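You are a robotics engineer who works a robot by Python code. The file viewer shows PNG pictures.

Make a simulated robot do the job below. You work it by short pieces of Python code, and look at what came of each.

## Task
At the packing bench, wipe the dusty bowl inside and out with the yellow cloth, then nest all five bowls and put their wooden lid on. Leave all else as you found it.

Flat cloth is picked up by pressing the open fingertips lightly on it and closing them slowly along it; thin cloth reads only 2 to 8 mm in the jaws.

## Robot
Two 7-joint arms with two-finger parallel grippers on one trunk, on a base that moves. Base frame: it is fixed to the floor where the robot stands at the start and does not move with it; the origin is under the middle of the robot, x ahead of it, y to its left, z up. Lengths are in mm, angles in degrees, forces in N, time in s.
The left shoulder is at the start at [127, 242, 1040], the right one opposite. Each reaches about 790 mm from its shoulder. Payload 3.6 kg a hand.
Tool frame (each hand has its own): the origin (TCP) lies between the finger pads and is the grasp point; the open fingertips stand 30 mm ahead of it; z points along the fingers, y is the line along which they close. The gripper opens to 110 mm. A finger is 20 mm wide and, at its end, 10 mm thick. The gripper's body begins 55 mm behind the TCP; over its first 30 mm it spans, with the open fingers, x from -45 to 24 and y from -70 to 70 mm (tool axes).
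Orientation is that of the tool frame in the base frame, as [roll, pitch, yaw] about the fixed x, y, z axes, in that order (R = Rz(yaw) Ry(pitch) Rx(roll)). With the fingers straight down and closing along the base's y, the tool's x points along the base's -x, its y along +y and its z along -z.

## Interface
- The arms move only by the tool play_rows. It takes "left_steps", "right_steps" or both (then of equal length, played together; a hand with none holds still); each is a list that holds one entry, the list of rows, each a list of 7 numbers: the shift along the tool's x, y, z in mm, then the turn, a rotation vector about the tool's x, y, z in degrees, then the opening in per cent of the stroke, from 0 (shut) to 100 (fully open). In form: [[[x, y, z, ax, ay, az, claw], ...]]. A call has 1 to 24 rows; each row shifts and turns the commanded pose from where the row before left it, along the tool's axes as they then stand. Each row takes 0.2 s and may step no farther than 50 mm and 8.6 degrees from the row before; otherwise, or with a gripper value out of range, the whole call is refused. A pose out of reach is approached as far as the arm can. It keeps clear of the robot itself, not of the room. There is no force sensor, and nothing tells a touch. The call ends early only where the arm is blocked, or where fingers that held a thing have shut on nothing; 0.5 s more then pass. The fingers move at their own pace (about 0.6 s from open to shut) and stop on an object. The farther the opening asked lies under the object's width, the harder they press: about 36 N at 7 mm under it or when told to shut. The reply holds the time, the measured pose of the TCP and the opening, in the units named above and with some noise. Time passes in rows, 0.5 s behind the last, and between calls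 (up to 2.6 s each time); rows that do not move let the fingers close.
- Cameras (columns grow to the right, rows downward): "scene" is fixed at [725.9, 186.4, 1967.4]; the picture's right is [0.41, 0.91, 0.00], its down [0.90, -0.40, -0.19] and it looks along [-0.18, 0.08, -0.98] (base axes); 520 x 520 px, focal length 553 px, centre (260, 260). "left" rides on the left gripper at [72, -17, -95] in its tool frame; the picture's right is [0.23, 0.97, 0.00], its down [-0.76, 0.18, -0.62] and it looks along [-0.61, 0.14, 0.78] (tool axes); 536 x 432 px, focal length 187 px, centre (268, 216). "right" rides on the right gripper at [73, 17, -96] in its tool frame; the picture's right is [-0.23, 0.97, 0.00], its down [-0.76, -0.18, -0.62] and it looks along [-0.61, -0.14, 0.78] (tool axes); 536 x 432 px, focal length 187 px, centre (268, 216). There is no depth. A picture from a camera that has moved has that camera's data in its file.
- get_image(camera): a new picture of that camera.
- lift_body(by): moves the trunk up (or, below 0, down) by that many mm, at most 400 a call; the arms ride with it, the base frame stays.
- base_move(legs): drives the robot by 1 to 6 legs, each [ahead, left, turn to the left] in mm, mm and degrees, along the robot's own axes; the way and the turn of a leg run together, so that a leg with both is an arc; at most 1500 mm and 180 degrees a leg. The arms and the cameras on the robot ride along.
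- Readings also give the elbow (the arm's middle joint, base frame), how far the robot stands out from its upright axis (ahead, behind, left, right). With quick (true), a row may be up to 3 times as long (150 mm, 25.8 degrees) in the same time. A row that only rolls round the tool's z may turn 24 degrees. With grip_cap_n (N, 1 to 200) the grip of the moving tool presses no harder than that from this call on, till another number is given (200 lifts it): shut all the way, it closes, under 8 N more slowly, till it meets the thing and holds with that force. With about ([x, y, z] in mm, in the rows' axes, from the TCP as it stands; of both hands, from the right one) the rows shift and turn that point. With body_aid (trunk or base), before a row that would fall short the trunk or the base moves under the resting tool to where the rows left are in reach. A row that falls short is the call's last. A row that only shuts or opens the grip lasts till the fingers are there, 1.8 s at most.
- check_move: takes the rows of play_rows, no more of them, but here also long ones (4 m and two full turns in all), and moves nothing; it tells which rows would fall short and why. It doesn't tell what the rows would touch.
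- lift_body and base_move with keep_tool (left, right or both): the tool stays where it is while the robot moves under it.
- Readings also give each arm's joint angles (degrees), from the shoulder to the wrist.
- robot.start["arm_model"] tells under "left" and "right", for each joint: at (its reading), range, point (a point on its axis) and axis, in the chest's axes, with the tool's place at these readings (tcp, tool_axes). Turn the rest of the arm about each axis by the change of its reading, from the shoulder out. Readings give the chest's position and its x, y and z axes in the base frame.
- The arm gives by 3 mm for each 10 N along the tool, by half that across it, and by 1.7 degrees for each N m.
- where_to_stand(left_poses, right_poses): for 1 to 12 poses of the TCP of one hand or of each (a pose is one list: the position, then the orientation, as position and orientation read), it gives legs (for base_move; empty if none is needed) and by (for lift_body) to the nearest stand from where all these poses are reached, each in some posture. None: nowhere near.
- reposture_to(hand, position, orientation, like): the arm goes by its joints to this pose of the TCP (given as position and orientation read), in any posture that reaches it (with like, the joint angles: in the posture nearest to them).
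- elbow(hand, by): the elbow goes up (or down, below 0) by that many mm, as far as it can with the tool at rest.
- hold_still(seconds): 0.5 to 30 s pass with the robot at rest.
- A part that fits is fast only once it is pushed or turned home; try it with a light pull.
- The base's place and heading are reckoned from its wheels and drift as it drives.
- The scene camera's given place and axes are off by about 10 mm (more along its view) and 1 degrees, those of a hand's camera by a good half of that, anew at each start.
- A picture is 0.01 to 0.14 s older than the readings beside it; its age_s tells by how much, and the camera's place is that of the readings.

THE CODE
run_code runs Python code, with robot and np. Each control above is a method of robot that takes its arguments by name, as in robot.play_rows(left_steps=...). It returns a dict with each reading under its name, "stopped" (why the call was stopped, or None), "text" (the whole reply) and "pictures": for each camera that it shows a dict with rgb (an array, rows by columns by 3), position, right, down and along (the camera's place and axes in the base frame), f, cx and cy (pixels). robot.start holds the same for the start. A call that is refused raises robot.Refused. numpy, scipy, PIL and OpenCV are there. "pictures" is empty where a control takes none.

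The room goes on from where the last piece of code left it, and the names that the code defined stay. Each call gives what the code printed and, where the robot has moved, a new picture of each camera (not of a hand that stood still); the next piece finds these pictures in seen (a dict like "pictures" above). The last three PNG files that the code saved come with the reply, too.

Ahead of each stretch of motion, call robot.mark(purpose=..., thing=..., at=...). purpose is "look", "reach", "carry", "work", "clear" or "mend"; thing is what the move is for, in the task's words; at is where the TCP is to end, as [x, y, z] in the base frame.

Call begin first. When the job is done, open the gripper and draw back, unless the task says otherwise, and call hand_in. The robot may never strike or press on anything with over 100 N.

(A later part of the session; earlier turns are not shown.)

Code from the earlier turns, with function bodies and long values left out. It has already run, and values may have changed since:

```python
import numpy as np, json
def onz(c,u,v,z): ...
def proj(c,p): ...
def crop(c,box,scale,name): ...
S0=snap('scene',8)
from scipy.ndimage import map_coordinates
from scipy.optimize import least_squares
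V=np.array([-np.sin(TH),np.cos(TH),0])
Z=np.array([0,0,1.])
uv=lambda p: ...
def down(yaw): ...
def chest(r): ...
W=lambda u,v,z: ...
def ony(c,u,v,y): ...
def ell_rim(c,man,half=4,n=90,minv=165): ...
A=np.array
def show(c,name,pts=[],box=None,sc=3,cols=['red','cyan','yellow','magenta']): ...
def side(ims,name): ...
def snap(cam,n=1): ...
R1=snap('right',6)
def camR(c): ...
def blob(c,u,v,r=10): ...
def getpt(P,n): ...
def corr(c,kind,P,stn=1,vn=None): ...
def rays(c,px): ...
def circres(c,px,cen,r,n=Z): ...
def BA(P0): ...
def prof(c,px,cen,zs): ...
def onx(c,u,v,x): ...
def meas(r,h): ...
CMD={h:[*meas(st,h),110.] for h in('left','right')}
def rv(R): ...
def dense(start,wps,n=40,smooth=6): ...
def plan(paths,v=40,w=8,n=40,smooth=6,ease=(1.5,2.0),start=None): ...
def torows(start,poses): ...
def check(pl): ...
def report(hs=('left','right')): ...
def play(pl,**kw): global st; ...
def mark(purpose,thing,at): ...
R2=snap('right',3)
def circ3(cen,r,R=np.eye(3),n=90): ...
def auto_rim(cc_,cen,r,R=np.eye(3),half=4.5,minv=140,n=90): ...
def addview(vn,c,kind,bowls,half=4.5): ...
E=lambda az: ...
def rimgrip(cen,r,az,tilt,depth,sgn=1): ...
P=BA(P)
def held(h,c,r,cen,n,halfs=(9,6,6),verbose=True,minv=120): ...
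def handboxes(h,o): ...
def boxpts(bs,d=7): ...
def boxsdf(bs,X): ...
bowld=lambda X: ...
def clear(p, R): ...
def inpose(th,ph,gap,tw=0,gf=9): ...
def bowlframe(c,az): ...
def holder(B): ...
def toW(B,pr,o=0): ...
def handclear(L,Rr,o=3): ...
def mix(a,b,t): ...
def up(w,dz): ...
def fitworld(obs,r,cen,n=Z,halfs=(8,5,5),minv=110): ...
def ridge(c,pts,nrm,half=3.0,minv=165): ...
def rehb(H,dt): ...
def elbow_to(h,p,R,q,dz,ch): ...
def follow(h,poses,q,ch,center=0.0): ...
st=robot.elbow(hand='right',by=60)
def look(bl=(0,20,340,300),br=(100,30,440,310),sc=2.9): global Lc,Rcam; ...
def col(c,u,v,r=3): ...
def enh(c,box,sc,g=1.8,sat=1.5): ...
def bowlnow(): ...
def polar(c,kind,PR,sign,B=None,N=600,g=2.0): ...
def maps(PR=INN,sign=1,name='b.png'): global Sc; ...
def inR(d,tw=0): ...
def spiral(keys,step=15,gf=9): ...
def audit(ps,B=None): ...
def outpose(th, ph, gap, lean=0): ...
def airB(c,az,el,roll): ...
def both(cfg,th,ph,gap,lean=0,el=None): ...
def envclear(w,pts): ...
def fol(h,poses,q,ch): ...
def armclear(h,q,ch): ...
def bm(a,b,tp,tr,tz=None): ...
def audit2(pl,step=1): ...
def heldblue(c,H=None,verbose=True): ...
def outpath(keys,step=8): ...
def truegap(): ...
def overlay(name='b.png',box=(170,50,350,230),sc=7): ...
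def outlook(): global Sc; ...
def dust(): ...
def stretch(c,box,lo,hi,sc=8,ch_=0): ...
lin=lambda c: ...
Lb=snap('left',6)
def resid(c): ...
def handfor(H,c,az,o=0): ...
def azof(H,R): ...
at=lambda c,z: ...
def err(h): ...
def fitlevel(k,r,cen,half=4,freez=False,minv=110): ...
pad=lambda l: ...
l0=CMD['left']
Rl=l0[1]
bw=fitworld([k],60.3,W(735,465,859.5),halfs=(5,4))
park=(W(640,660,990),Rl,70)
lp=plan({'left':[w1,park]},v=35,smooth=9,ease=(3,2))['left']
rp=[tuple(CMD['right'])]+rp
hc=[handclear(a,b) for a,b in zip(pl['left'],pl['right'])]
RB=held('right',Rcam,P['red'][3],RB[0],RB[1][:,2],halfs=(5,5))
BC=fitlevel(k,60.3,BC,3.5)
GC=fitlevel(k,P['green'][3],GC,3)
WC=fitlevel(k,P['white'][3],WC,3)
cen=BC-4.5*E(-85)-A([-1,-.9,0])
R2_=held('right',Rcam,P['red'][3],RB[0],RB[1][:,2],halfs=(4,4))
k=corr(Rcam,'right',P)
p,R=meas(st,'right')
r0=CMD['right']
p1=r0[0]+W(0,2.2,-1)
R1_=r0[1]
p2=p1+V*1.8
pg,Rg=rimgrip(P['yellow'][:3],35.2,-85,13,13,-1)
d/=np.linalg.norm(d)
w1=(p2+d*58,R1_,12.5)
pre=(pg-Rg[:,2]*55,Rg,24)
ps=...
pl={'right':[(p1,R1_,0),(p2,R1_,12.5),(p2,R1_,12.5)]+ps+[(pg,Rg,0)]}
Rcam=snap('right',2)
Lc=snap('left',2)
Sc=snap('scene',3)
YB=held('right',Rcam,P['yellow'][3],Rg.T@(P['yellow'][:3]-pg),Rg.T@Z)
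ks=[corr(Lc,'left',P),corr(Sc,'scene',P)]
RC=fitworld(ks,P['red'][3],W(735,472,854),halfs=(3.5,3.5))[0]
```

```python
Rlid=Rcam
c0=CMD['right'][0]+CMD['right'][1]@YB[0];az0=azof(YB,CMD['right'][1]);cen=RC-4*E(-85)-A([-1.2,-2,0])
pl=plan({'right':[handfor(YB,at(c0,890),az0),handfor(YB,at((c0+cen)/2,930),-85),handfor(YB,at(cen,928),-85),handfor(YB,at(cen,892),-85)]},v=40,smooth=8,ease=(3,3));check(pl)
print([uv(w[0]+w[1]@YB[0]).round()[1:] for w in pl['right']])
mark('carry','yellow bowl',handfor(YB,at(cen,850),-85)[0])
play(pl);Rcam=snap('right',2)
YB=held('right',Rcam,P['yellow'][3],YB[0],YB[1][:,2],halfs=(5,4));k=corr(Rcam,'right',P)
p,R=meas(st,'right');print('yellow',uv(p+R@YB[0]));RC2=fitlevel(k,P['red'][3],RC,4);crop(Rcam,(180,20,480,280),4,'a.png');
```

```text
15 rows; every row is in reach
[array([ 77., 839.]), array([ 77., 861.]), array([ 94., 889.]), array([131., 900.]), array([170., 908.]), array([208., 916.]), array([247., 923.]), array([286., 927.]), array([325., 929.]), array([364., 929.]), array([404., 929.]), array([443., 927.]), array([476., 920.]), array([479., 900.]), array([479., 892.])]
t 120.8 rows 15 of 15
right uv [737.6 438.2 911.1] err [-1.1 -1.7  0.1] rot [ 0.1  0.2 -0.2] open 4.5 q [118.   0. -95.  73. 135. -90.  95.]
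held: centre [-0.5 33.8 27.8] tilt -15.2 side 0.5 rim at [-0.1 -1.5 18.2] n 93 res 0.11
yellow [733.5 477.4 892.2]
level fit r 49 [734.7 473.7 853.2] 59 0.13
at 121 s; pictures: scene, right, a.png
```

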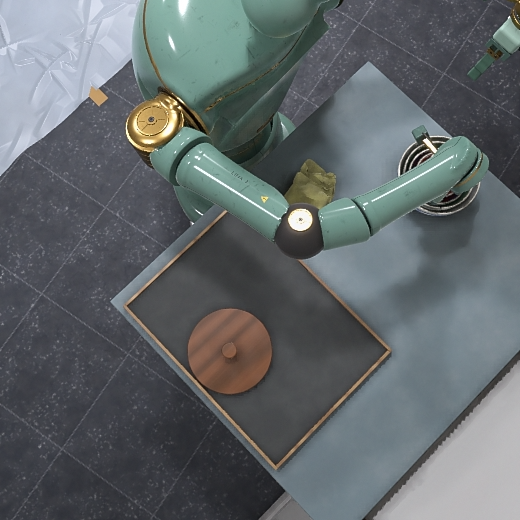

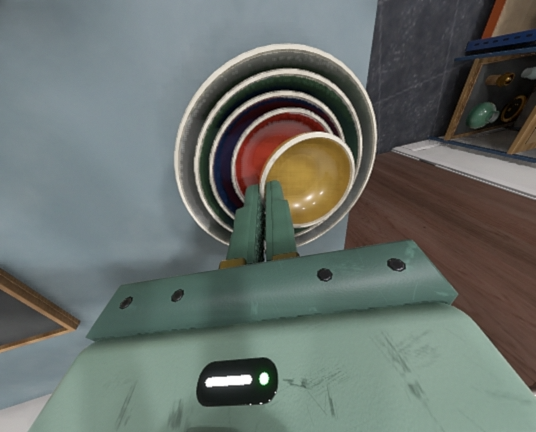

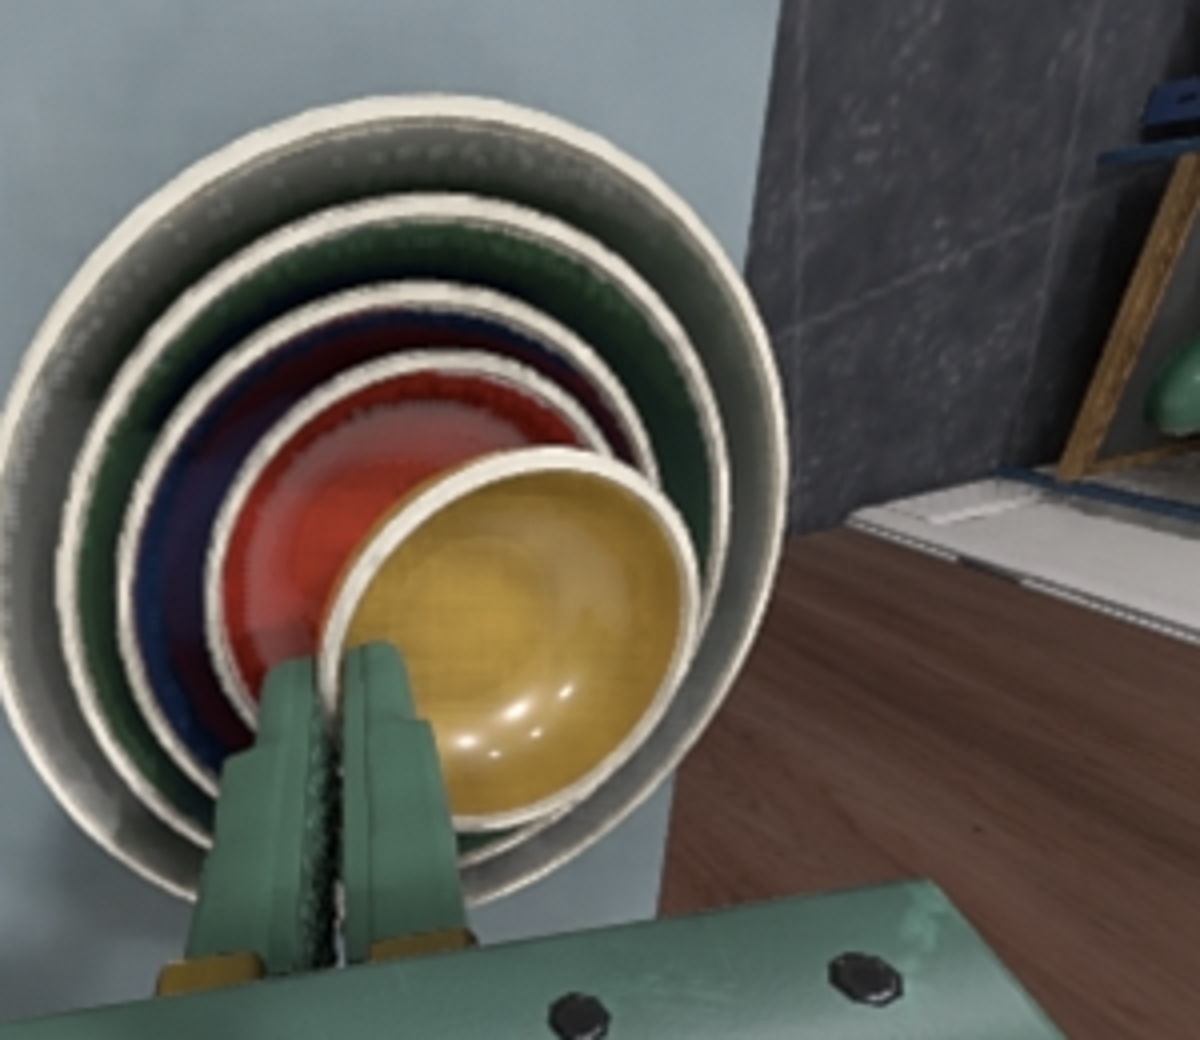

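```python
cen=RC2-4.5*E(-85)-A([-1.2,-2.2,0]);w=handfor(YB,at(cen,849.3),-85)
pl=plan({'right':[w]},v=18,ease=(1,4));pl['right']+=[(w[0]+V*1.2,w[1],12.5)]
play(pl);Rcam=snap('right',2);k=corr(Rcam,'right',P)
NEST={}
for n,c in dict(yellow=W(734.5,477,849.5),red=RC2,blue=W(735,466,857.5),green=W(735,470,861.5),white=WC).items():NEST[n]=fitworld([k],P[n][3],c,halfs=(4.5,4))[0]
side([enh(Rlid,(0,100,220,320),4.5,1.6,1),enh(R2,(0,200,110,300),9,1.6,1)],'a.png')
enh(Lb,(280,40,350,140),11,1.6,1).save('b.png')
```

```text
t 122.4 rows 6 of 6
right uv [737.3 438.6 869.7] err [-1.4 -3.4  2.5] rot [ 0.3  0.1 -0. ] open 12.5 q [113.   1. -96.  75. 128. -85.  94.]
bowl [737.2 475.6 851.3] lean u,v [0.5 0. ] [92] 0.1
bowl [735.4 468.7 856. ] lean u,v [0.7 0.6] [92] 0.11
bowl [734.8 466.8 859.2] lean u,v [-0.1  0.2] [100] 0.1
bowl [735.  468.6 864.1] lean u,v [0.4 1. ] [87] 0.13
bowl [735.5 466.7 867.8] lean u,v [ 0.6 -0. ] [68] 0.13
at 122 s; pictures: scene, right, a.png, b.png
```

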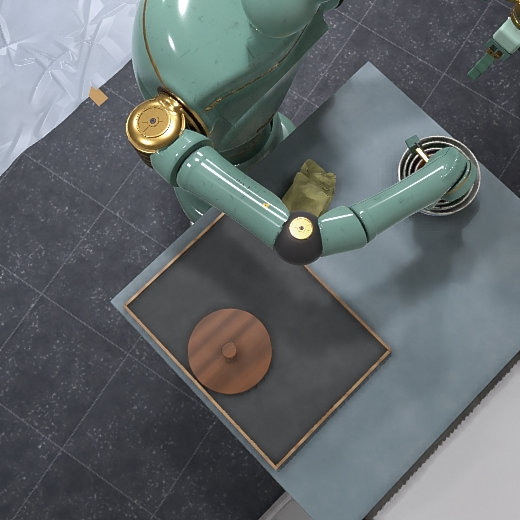

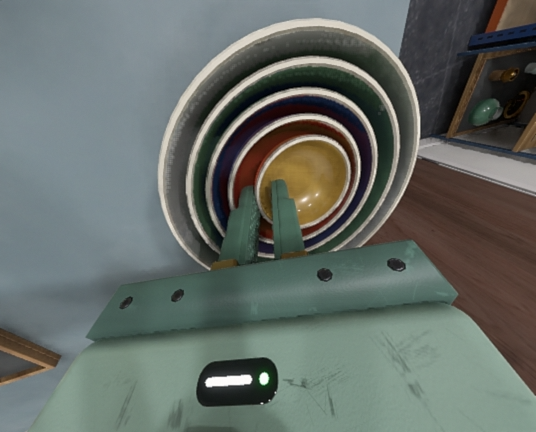

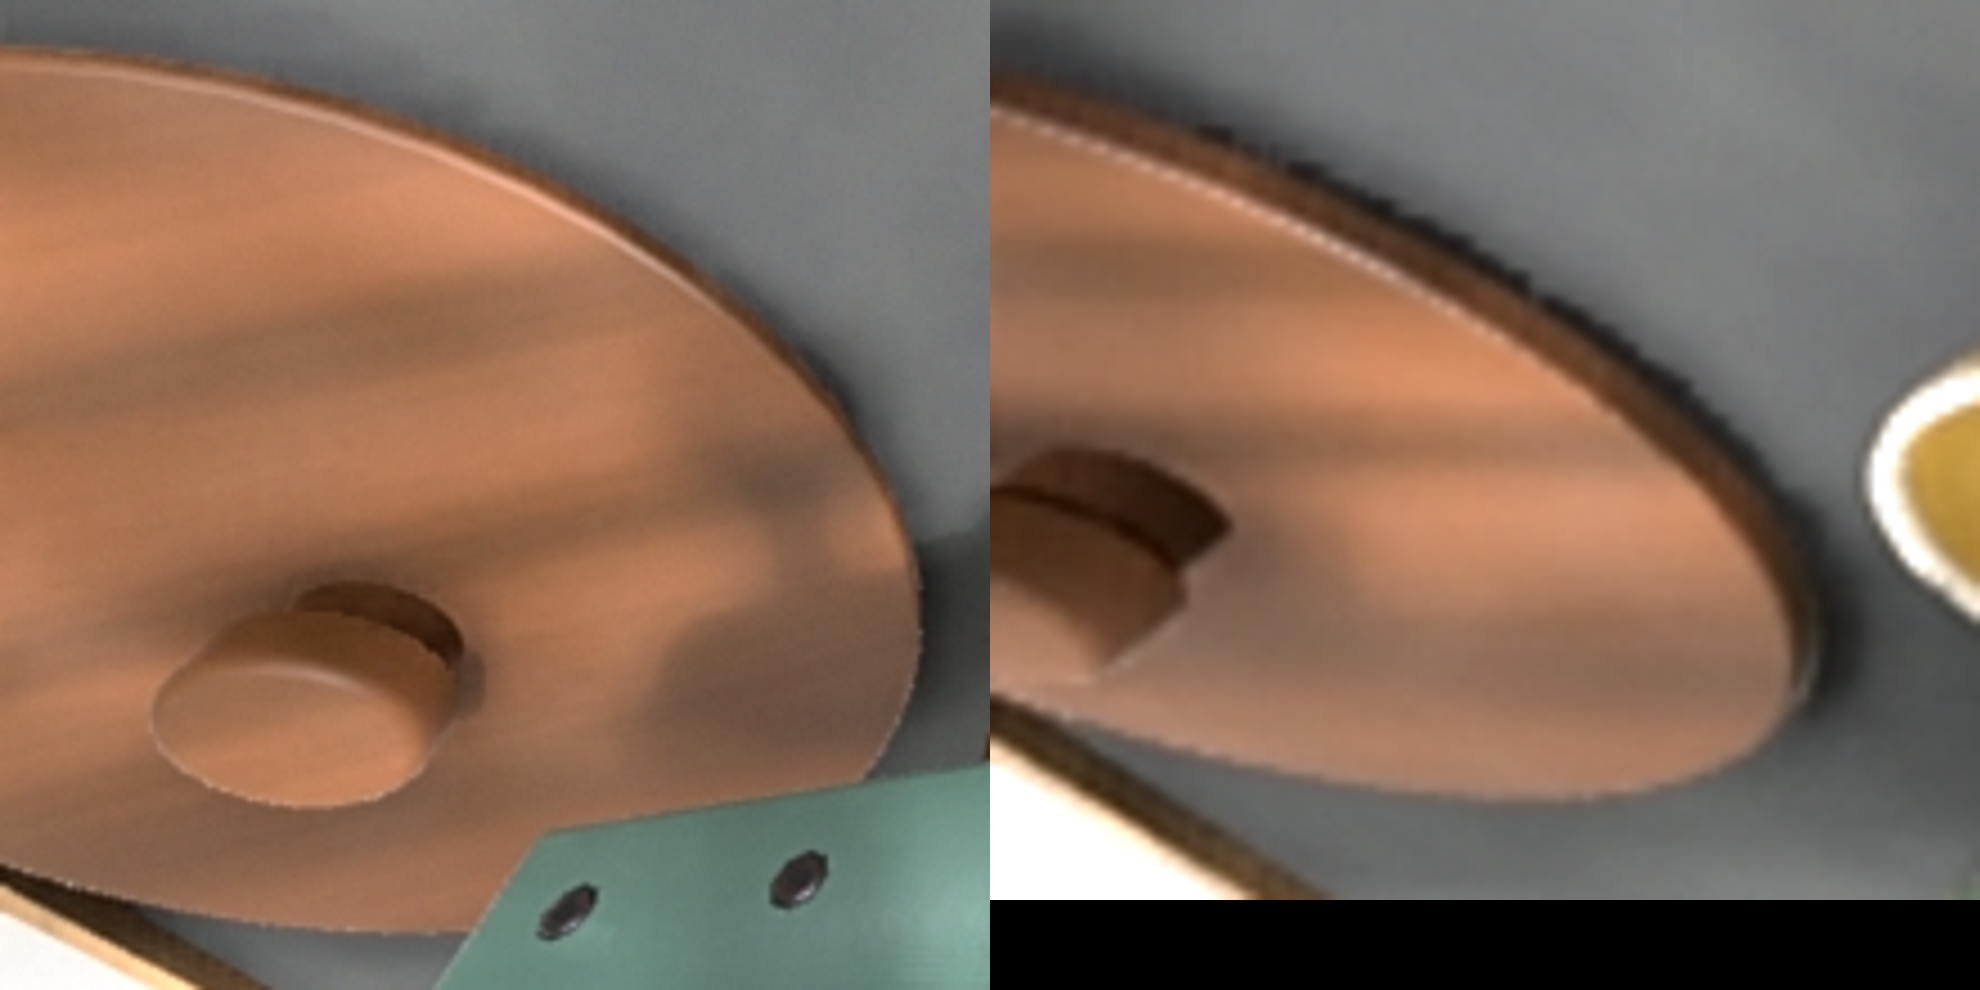

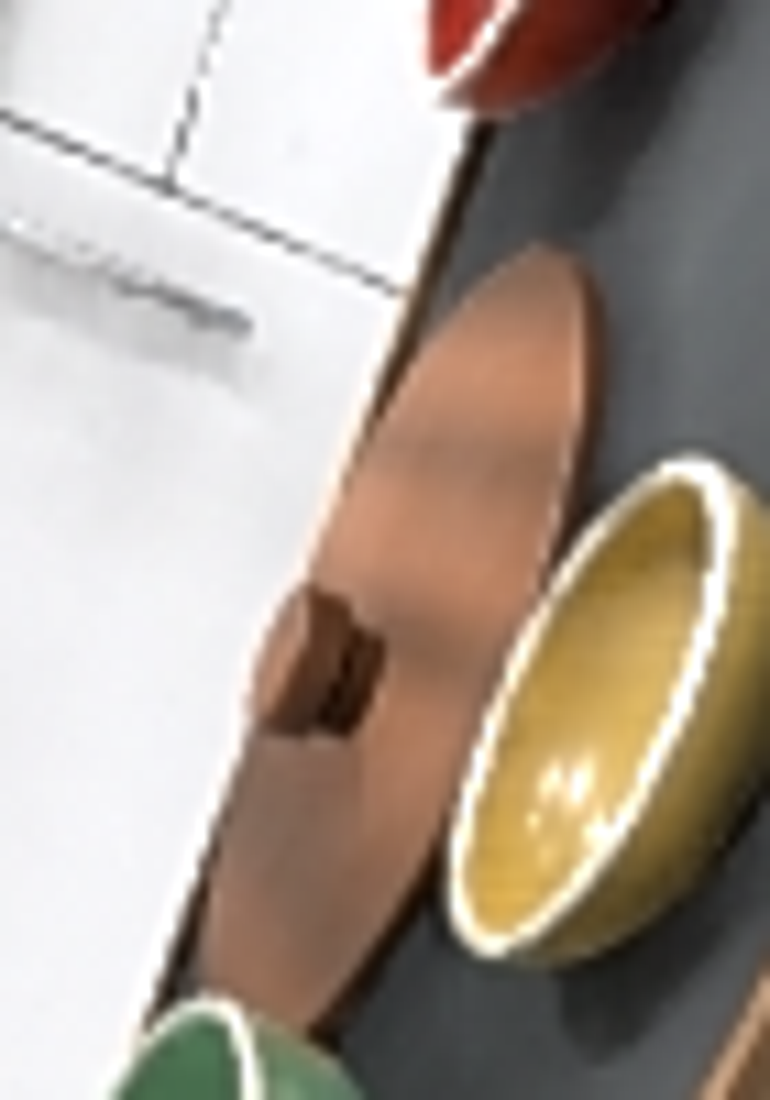

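```python
kL=corr(Rlid,'right',P);k1=corr(R1,'right',P,1,'R1');k2=corr(R2,'right',P,1,'R2');kS=corr(S0,'scene',P)
def fitc(obs,x0,name):
    o=least_squares(lambda x:np.concatenate([circres(k,A(px,float),x[:3],x[3]) for k,px in obs]),x0);print(name,o.x.round(1),uv(o.x[:3]),np.abs(o.fun).max().round(1));return o.x
top=fitc([(kL,A([(10,58),(200,85),(400,145),(600,232),(740,325),(880,500),(915,680),(880,760),(420,932),(200,918),(30,872)])/4.5+[0,100]),
 (k2,(A([(1000,112),(1300,232),(1600,398),(1785,640),(1720,765),(1530,798),(1200,755)])-[990,0])/9+[0,200]),
 (k1,A([(208,50),(280,270),(450,462),(640,520),(790,450),(858,250),(810,20)])/3.5),
 (kS,A([(346,608),(600,349),(853,608),(600,866)])/6+[130,250])],[680,149,815,88],'disc top')
kn=fitc([(kL,A([(150,720),(200,785),(310,808),(410,780),(420,730),(350,680),(260,660),(180,675)])/4.5+[0,100]),
 (k1,A([(460,190),(500,143),(560,180),(588,250),(555,294),(490,258)])/3.5),(kS,A([(552,601),(595,555),(639,601),(595,648)])/6+[130,250])],[680,149,835,15],'knob top')
for n,px in dict(discbottom=[(1000,72),(1300,185),(1600,345),(1770,520)],headbottom=[(1000,500),(1080,510),(1150,545),(1185,590)],neckbase=[(1050,450),(1130,457),(1200,490),(1228,525)]).items():
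    px=(A(px,float)-[990,0])/9+[0,200];r=dict(discbottom=top[3],headbottom=kn[3],neckbase=kn[3]-2)[n]
    print(n,least_squares(lambda x:circres(k2,px,np.r_[top[:2],x[0]],r),[815.]).x)
```

```text
disc top [681.  148.8 814.   87.5] [ 689.8 -100.4  814. ] 2.3
knob top [680.2 150.  837.6  15.5] [689.5 -98.9 837.6] 1.2
discbottom [808.1322974]
headbottom [815.25486376]
neckbase [815.74580962]
at 122 s; pictures: none, as the robot has not moved
```

```python
r0=CMD['right'];d=Z-r0[1][:,2];d/=np.linalg.norm(d);w1=(r0[0]+d*62,r0[1],12.5)
LC=(top[:3]+kn[:3])/2;pg=at(LC,846.5)+A([0,1.2,0]);Rg=down(25.6);pre=(pg+Z*60,Rg,58)
pl=plan({'right':[w1,(*up(mix(w1,pre,.5),12)[:2],58),pre,(pg,Rg,56)]},v=47,w=8,smooth=9,ease=(3.5,3.5));check(pl)
mark('reach','wooden lid',pg);play(pl);Rcam=snap('right',2);Lc=snap('left',2);Sc=snap('scene',3)
ks=[corr(Lc,'left',P),corr(Sc,'scene',P)]
for n in NEST:NEST[n]=fitworld(ks,P[n][3],NEST[n]-Z*2,halfs=(3.2,3.2))[0]
k=corr(Rcam,'right',P);show(Rcam,'b.png',[proj(k,circ3(kn[:3],kn[3],n=24)),proj(k,circ3(top[:3],top[3],n=60))],(100,20,436,300),4)
side([enh(Lc,(80,100,220,240),6,1,1),enh(Sc,(390,125,490,225),8.4,1,1)],'a.png')
```

```text
17 rows; every row is in reach
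t 126.2 rows 17 of 17
right uv [ 688.6 -100.6  848.3] err [-0.6 -2.5  1.8] rot [-0.1  0.4 -0.1] open 55.6 q [ 117.   82. -101.  109.  125. -107.   59.]
bowl [735.7 475.3 849.7] lean u,v [0.6 1. ] [116, 102] 0.11
bowl [734.7 469.2 854.1] lean u,v [ 0.5 -0.2] [117, 120] 0.11
bowl [733.9 466.7 858. ] lean u,v [ 0.4 -0.1] [120, 120] 0.09
bowl [734.1 468.1 862.2] lean u,v [ 0.4 -0.1] [112, 120] 0.1
bowl [734.2 467.  866.1] lean u,v [0.1 0.1] [100, 120] 0.1
at 126 s; pictures: scene, right, b.png, a.png
```

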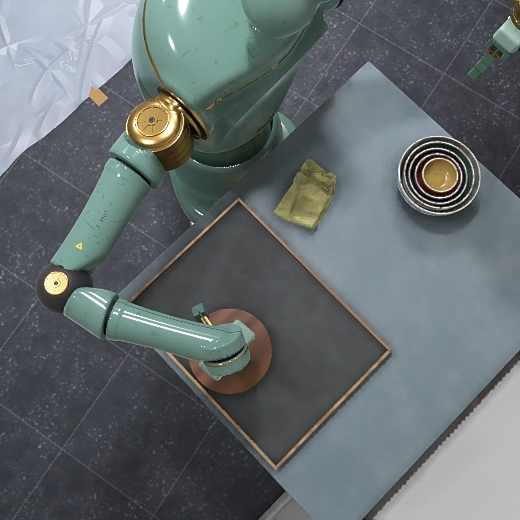

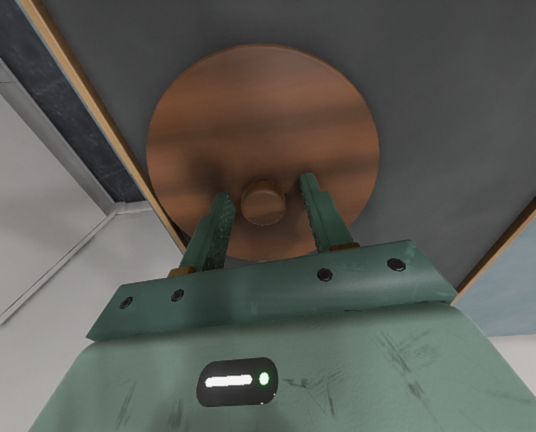

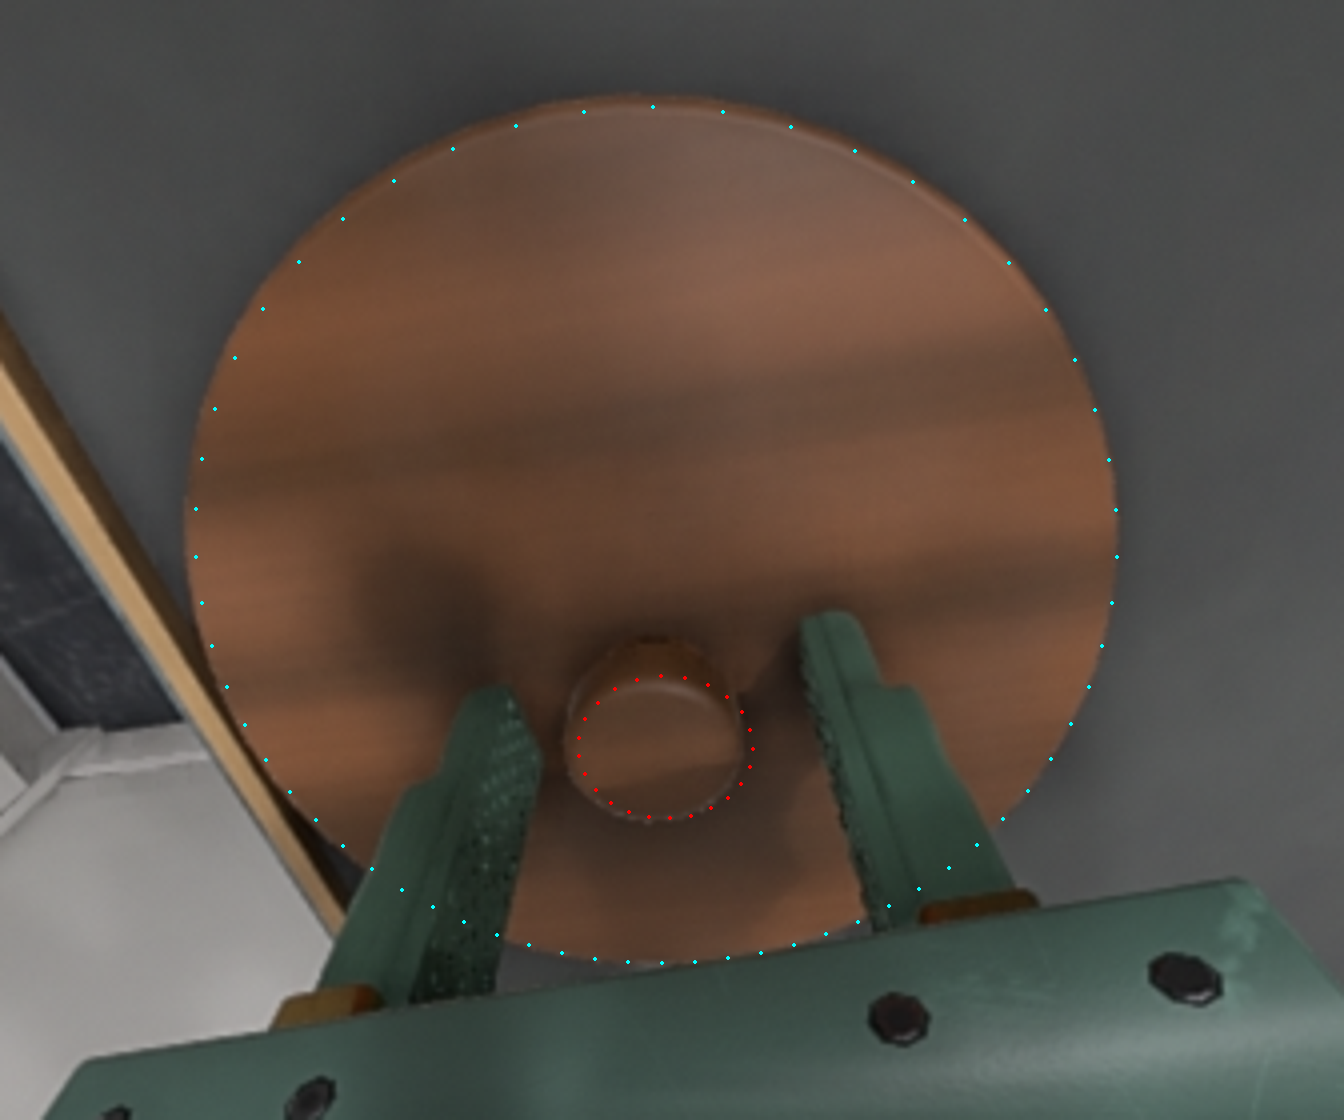

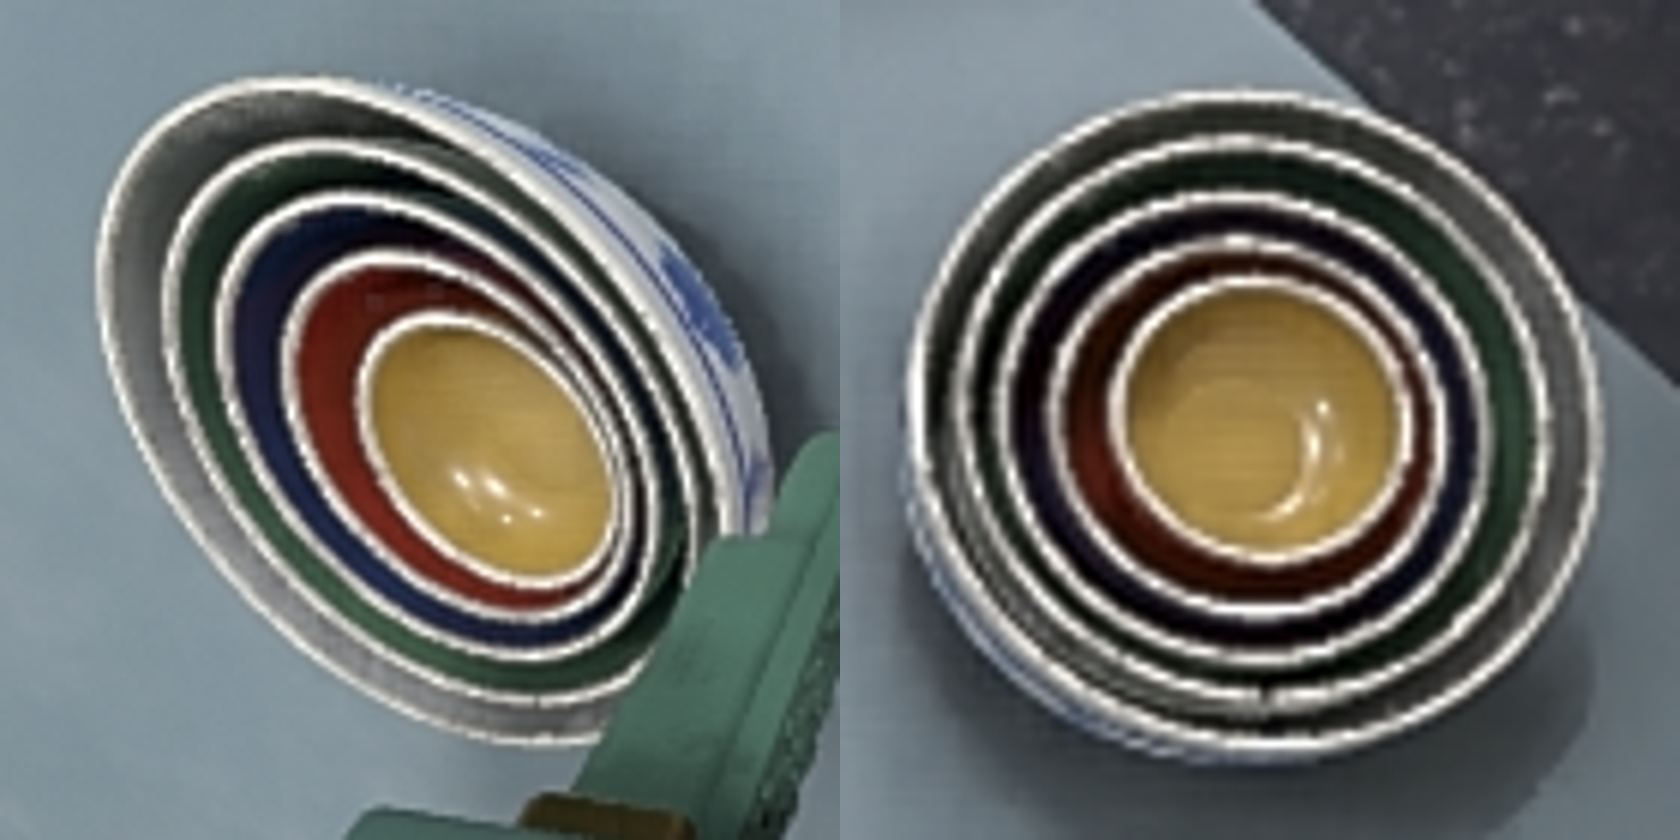

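```python
play({'right':[(pg,Rg,0)]});assert 24<st['right_opening']<35
WC=W(734.8,466.8,866);tg=at(WC,906.5)-A([-1.2,-2.2,0]);Rt=down(28)
pl=plan({'right':[(pg+Z*55,Rg,0),(at((pg+tg)/2,950),down(27),0),(at(tg,956),Rt,0),(at(tg,924),Rt,0)]},v=42,smooth=8,ease=(3,3.5));check(pl)
print([uv(w[0]).round()[1:] for w in pl['right']])
mark('carry','wooden lid',tg);play(pl);Rcam=snap('right',3);Lc=snap('left',3);Sc=snap('scene',3)
side([enh(Lc,(80,90,220,240),6,1.2,1),enh(Rcam,(130,20,400,280),3.5,1.3,1)],'a.png')
```

```text
t 127.2 rows 1 of 1
right uv [ 688.7 -100.7  847.8] err [-0.5 -2.5  1.3] rot [ 0.   0.4 -0.1] open 30.5 q [ 116.   82. -101.  109.  125. -107.   59.]
19 rows; every row is in reach
[array([-98., 855.]), array([-98., 876.]), array([-78., 900.]), array([-40., 911.]), array([ -0., 918.]), array([ 40., 925.]), array([ 79., 932.]), array([119., 938.]), array([158., 944.]), array([198., 948.]), array([238., 950.]), array([278., 952.]), array([319., 953.]), array([359., 954.]), array([399., 954.]), array([438., 954.]), array([465., 948.]), array([468., 931.]), array([468., 924.])]
t 131.4 rows 19 of 19
right uv [737.6 464.6 923.1] err [ 2.2 -3.3 -0.9] rot [-0.1  0.3  0.1] open 30.5 q [ 121.  -14.  -97.   55.  142. -109.   99.]
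at 131 s; pictures: scene, right, a.png
```

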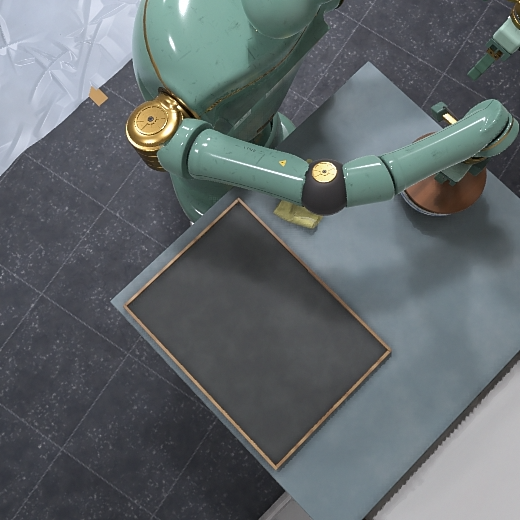

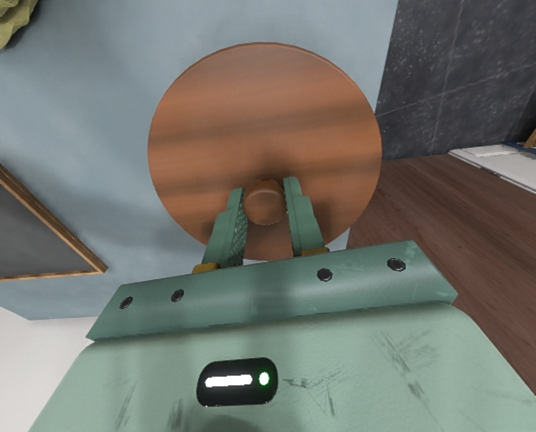

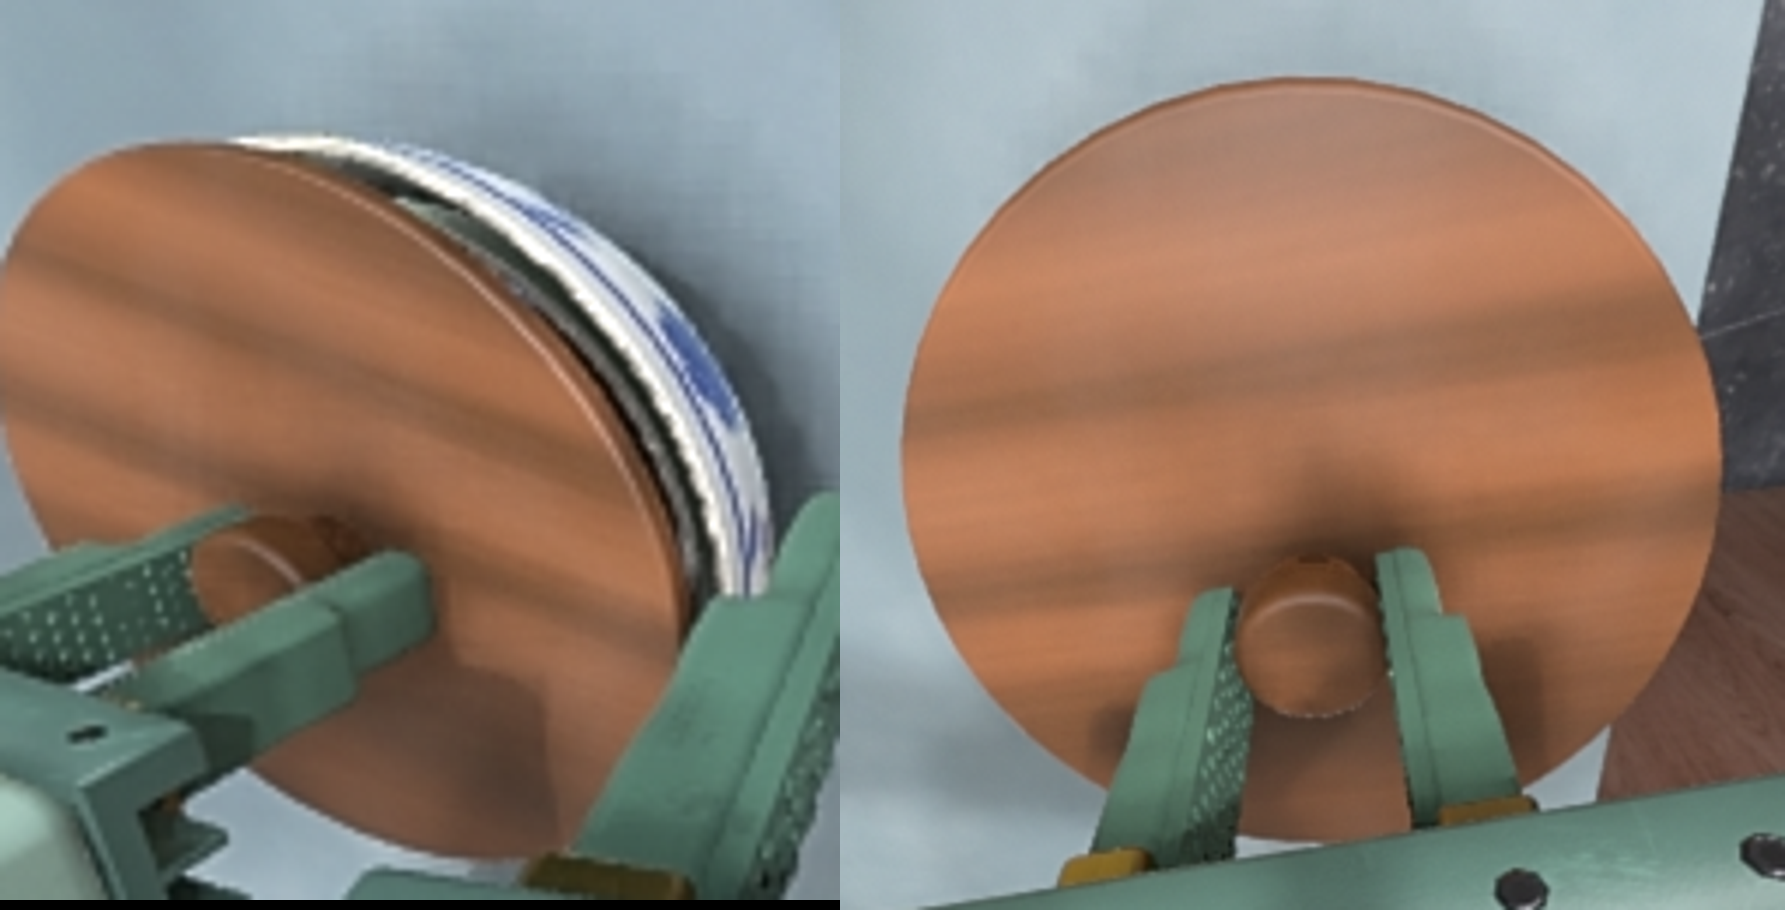

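```python
def lidedges(k,cen,half):
    p=proj(k,circ3(cen-Z*3,88,n=120));t=np.roll(p,-1,0)-np.roll(p,1,0);N=np.c_[t[:,1],-t[:,0]];N/=np.linalg.norm(N,axis=1)[:,None];N*=np.sign(((p-p.mean(0))*N).sum(1))[:,None];px=[];ts=np.arange(-half,half,.1)
    for q,m in zip(p,N):
        X=q+ts[:,None]*m;f=A([map_coordinates(k['f32'][...,i],[X[:,1]-.5,X[:,0]-.5],order=1) for i in(0,1,2)]);b=f[0]-f[2]
        if b[:8].min()<18 or b[-1]>10 or f[1,-1]>f[2,-1]+3:continue
        j=np.argmax(b<(min(b[:8].mean(),45)+b[-5:].mean())/2);px.append(X[j])
    return A(px)
def fitlid(ks,cen,R0=None,tilt=False):
    for it in range(2):
        pxs=[lidedges(k,cen,3.5 if k['f']>500 else 6) for k in ks]
        def f(x):
            n=A([x[4],x[5],100]);n/=np.linalg.norm(n)
            return np.r_[np.concatenate([np.minimum(circres(k,px,x[:3]-n*.7,x[3],n),circres(k,px,x[:3]-n*6.3,x[3],n)) for k,px in zip(ks,pxs)]),(x[3]-(R0 or 88))*(30 if R0 else .01),x[4:]*(.01 if tilt else 30)]
        o=least_squares(f,np.r_[cen,88,0,0],loss='soft_l1',f_scale=.3);cen=o.x[:3]
    print('lid top',uv(cen),'R',o.x[3].round(1),'lean deg',(o.x[4:]*.573).round(1),[len(p) for p in pxs],np.median(np.abs(o.fun)).round(2));return cen
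p,R=meas(st,'right');ks=[corr(Lc,'left',P),corr(Sc,'scene',P)]
lc=fitlid(ks,p-Z*34);fitlid(ks,lc,tilt=True);lr=fitlid([corr(Rcam,'right',P)],p-Z*34,88,True)
fitlevel(ks[0],P['white'][3],NEST['white'],2.5);fitlevel(ks[1],P['white'][3],NEST['white'],2);print(uv(NEST['white']))
```

```text
lid top [736.7 465.9 889.5] R 87.7 lean deg [0. 0.] [48, 52] 0.12
lid top [736.8 466.4 888.7] R 87.9 lean deg [-0.1  0.7] [49, 52] 0.09
lid top [737.4 466.5 890.7] R 88.0 lean deg [0.4 0.1] [77] 0.13
level fit r 84 [733.7 467.2 866.1] 37 0.1
level fit r 84 [734.3 466.2 866.1] 19 0.17
[734.2 467.  866.1]
at 131 s; pictures: none, as the robot has not moved
```

```python
r0=CMD['right'];q1=r0[0]+W(-2.3,.7,-7);q2=q1-Z*10.5
play(plan({'right':[(q1,r0[1],0),(q2,r0[1],0)]},v=8,ease=(.5,2)));Rcam=snap('right',3);Lc=snap('left',3);Sc=snap('scene',3)
p,R=meas(st,'right');ks=[corr(Lc,'left',P),corr(Sc,'scene',P)]
lc=fitlid(ks,p-Z*34);fitlid(ks,lc,tilt=True);lr=fitlid([corr(Rcam,'right',P)],p-Z*34,88,True)
side([enh(Lc,(80,90,220,240),6,1.2,1),enh(Sc,(390,125,490,225),9,1.1,1)],'a.png')
```

```text
t 132.7 rows 4 of 4
right uv [734.9 467.2 907.1] err [ 1.1 -1.6  0.6] rot [-0.1  0.3  0.1] open 30.5 q [ 120.  -14.  -97.   56.  140. -107.   99.]
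lid top [734.4 467.4 875. ] R 86.9 lean deg [0. 0.] [78, 53] 0.11
lid top [734.5 467.5 875. ] R 86.9 lean deg [0.  0.1] [78, 53] 0.11
lid top [734.3 468.5 873.8] R 88.0 lean deg [0.3 0.1] [80] 0.11
at 133 s; pictures: scene, right, a.png
```

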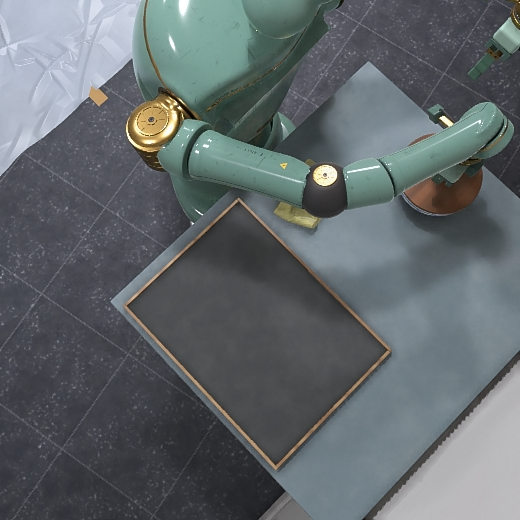

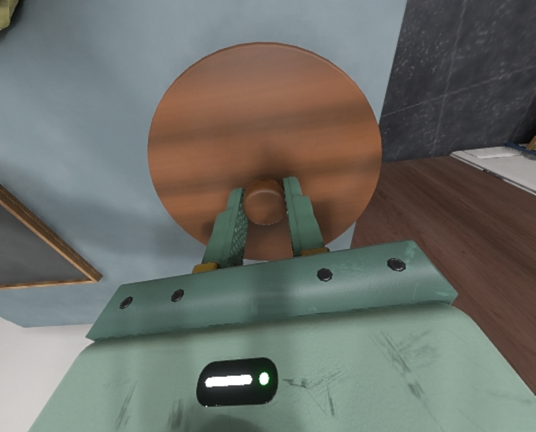

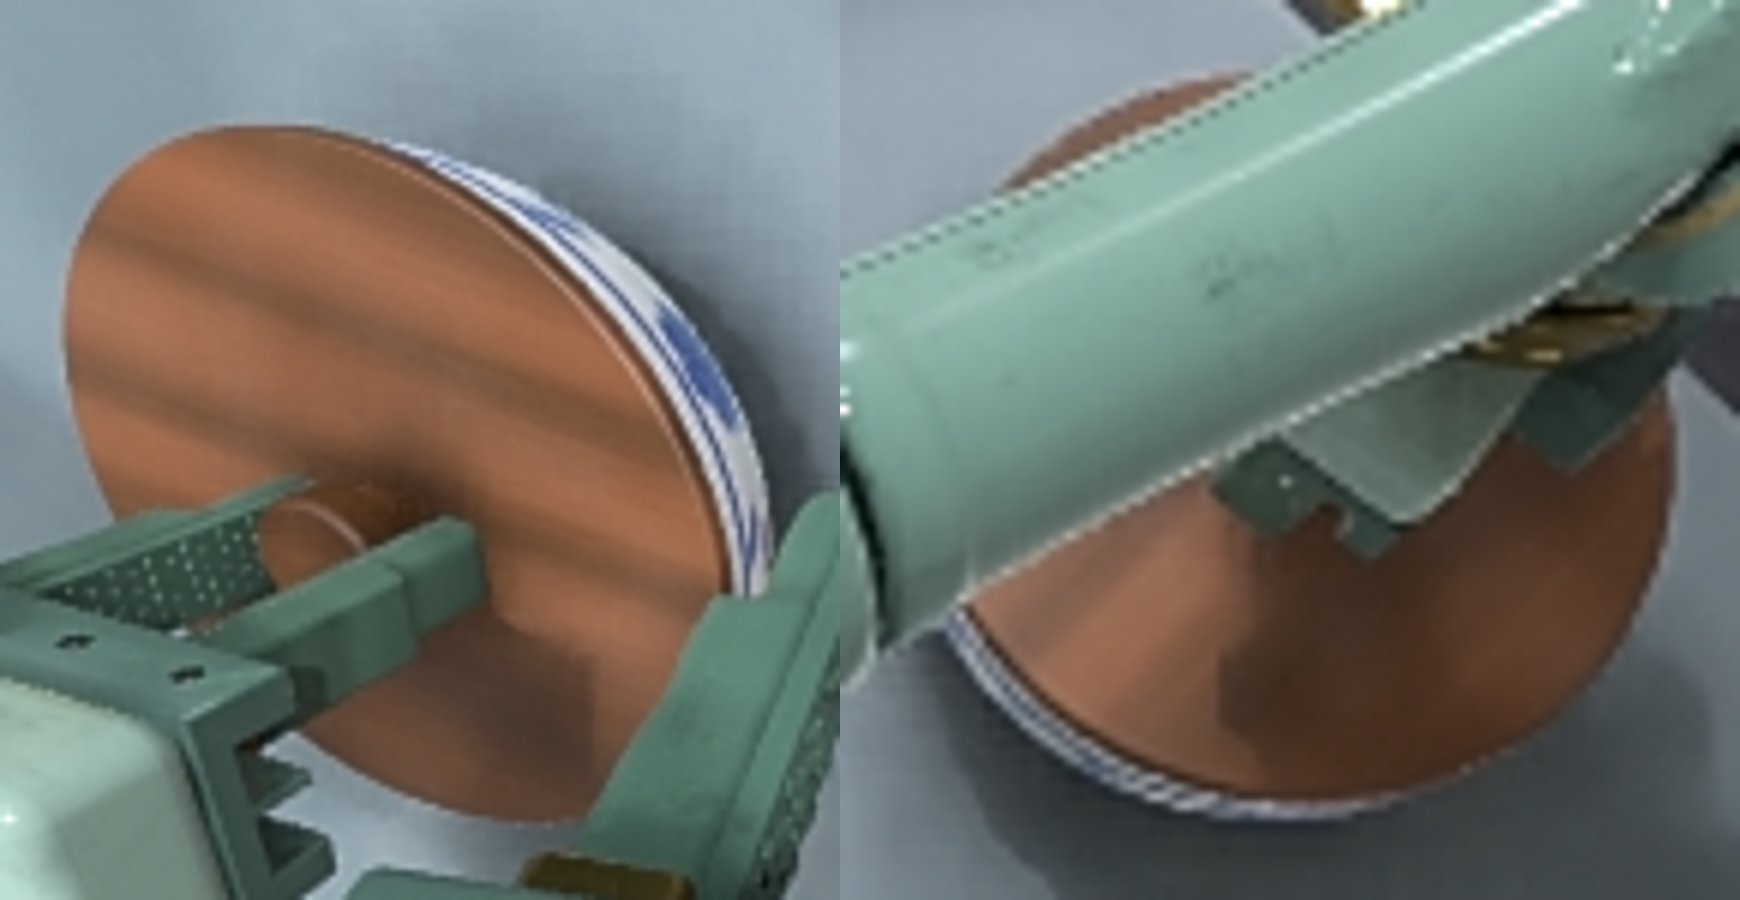

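```python
Lpre=Lc;q3=q2-Z*5.5
mark('work','wooden lid',q3)
play({'right':[(q2-Z*3,r0[1],0),(q3,r0[1],0)]});Rcam=snap('right',3);Lc=snap('left',3);Sc=snap('scene',3)
p,R=meas(st,'right');ks=[corr(Lc,'left',P),corr(Sc,'scene',P)]
lc=fitlid(ks,p-Z*34);fitlid(ks,lc,tilt=True);lr=fitlid([corr(Rcam,'right',P)],p-Z*34,88,True)
side([enh(Lpre,(130,100,220,200),10,1.2,1),enh(Lc,(130,100,220,200),10,1.2,1)],'a.png')
```

```text
t 133.4 rows 2 of 2
right uv [733.9 467.6 904.6] err [ 0.1 -1.6  3.6] rot [-0.   0.3  0. ] open 30.5 q [ 119.  -14.  -97.   56.  140. -107.   99.]
lid top [732.2 468.1 871.1] R 87.2 lean deg [0. 0.] [77, 52] 0.26
lid top [732.3 468.8 871.4] R 87.6 lean deg [1.1 0.2] [75, 52] 0.15
lid top [732.9 467.9 872.2] R 88.0 lean deg [0.2 0.3] [80] 0.1
at 133 s; pictures: scene, a.png
```

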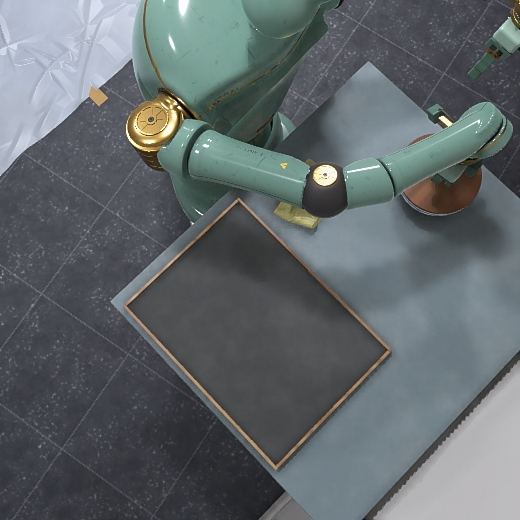

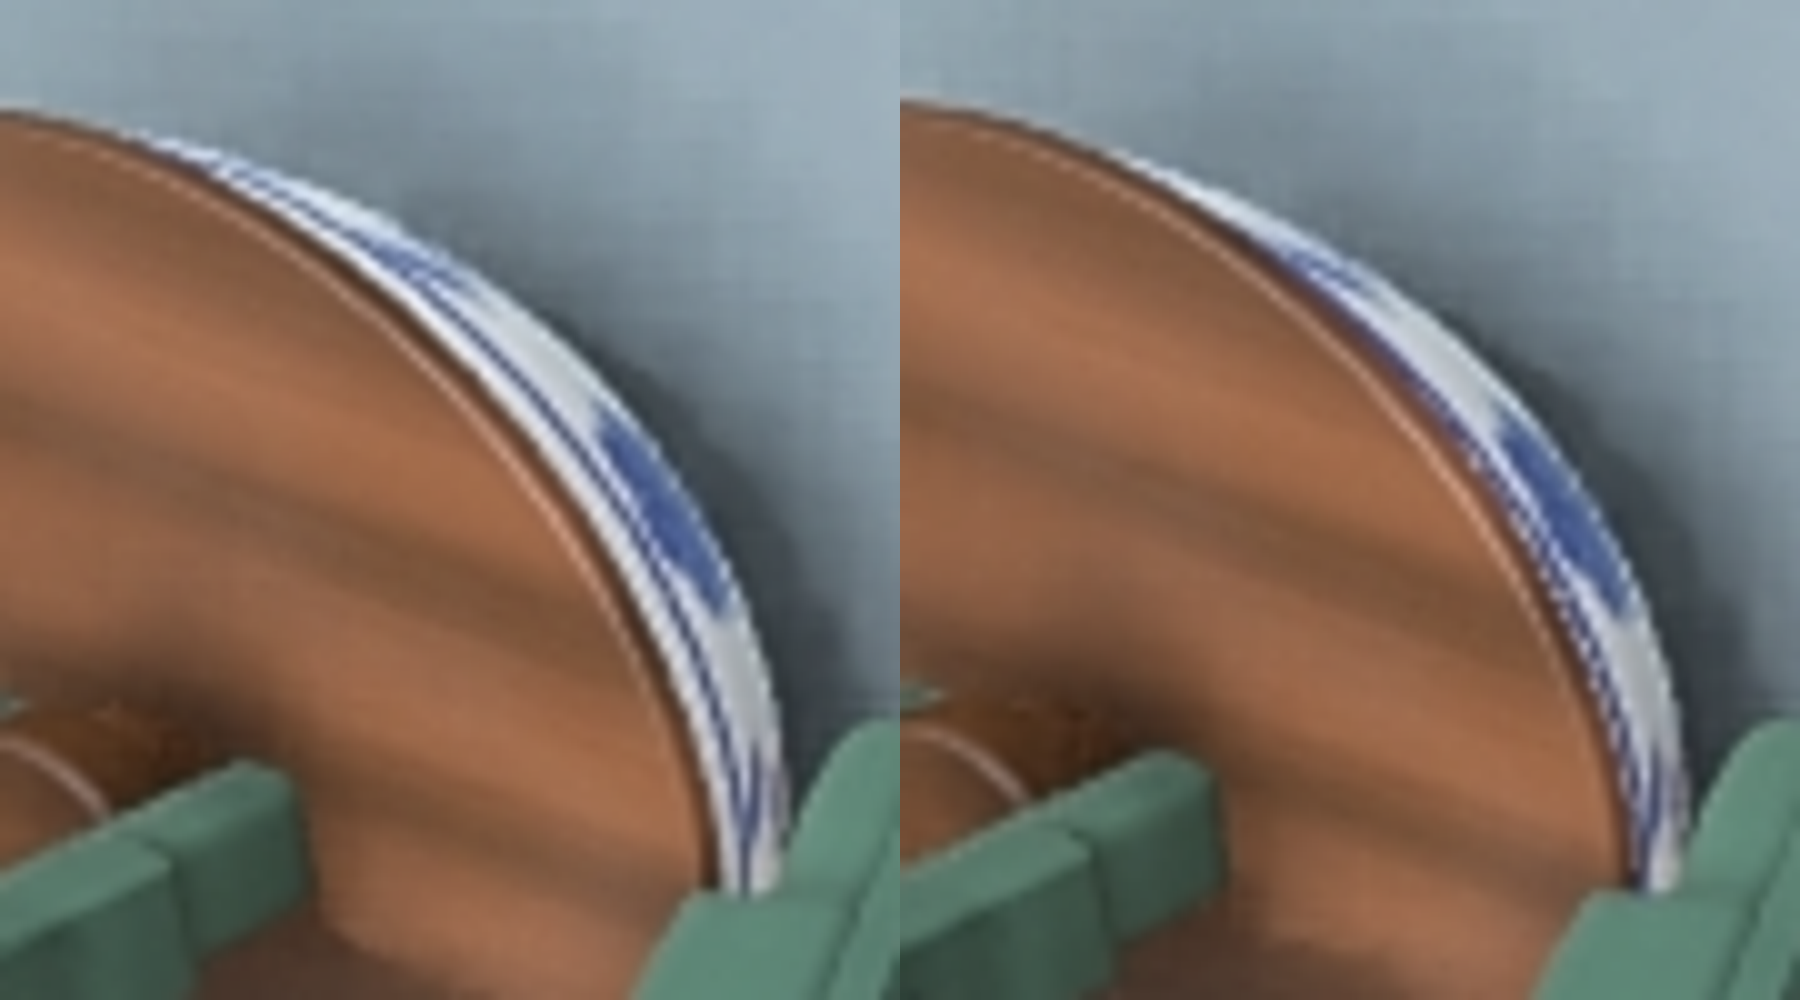

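```python
Rt=r0[1];q4=q3+Z*2.5;end=(W(660,60,1000),down(23.6),90)
mark('clear','wooden lid',end[0])
ps=plan({'right':[(q4+Z*65,Rt,62),end]},v=42,smooth=9,ease=(2.5,3),start={'right':(q4,Rt,58)})['right']
pl={'right':[(q4,Rt,0),(q4,Rt,58)]+ps};check(pl);play(pl)
Rcam=snap('right',3);Lc=snap('left',3);Sc=snap('scene',6);ks=[corr(Lc,'left',P),corr(Sc,'scene',P),corr(Rcam,'right',P)]
fitlid(ks,lc);fitlid(ks,lc,tilt=True);print('white',uv(NEST['white']))
def clothpose(c):
    f=c['f32'];m=(f[...,1]>f[...,2]+35)&(abs(f[...,0]-f[...,1])<20);m[:140]=0;m[245:]=0;m[:,:255]=0;m[:,360:]=0;yy,xx=np.nonzero(m);k=corr(c,'scene',P)
    X=A([onz(k,u+.5,v+.5,810) for u,v in zip(xx,yy)]);w,e=np.linalg.eigh(np.cov(X[:,:2].T));return uv(X.mean(0)),round(np.degrees(np.arctan2(e[1,1],e[0,1]))%180)
print('cloth',clothpose(S0),clothpose(Sc))
side([enh(S0,(100,50,520,490),2.3,1,1),enh(Sc,(100,50,520,490),2.3,1,1)],'a.png')
side([enh(Lc,(80,90,220,240),6,1.2,1),enh(Rcam,(380,110,536,270),6,1.2,1)],'b.png')
```

```text
16 rows; every row is in reach
t 137.3 rows 16 of 16
right uv [ 656.8   58.8 1000.9] err [-2.6 -2.3  0.9] rot [-0.1  0.2  0.2] open 90.5 q [ 140.   62.  -99.  119.  157. -124.  101.]
lid top [733.2 468.3 872.2] R 87.5 lean deg [ 0. -0.] [95, 120, 25] 0.2
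lid top [733.3 468.4 872.4] R 87.5 lean deg [0.4 0. ] [94, 120, 25] 0.16
white [734.2 467.  866.1]
cloth (array([568.3, 257.7, 810. ]), 121) (array([571.7, 239. , 810. ]), 112)
at 137 s; pictures: scene, right, a.png, b.png
```

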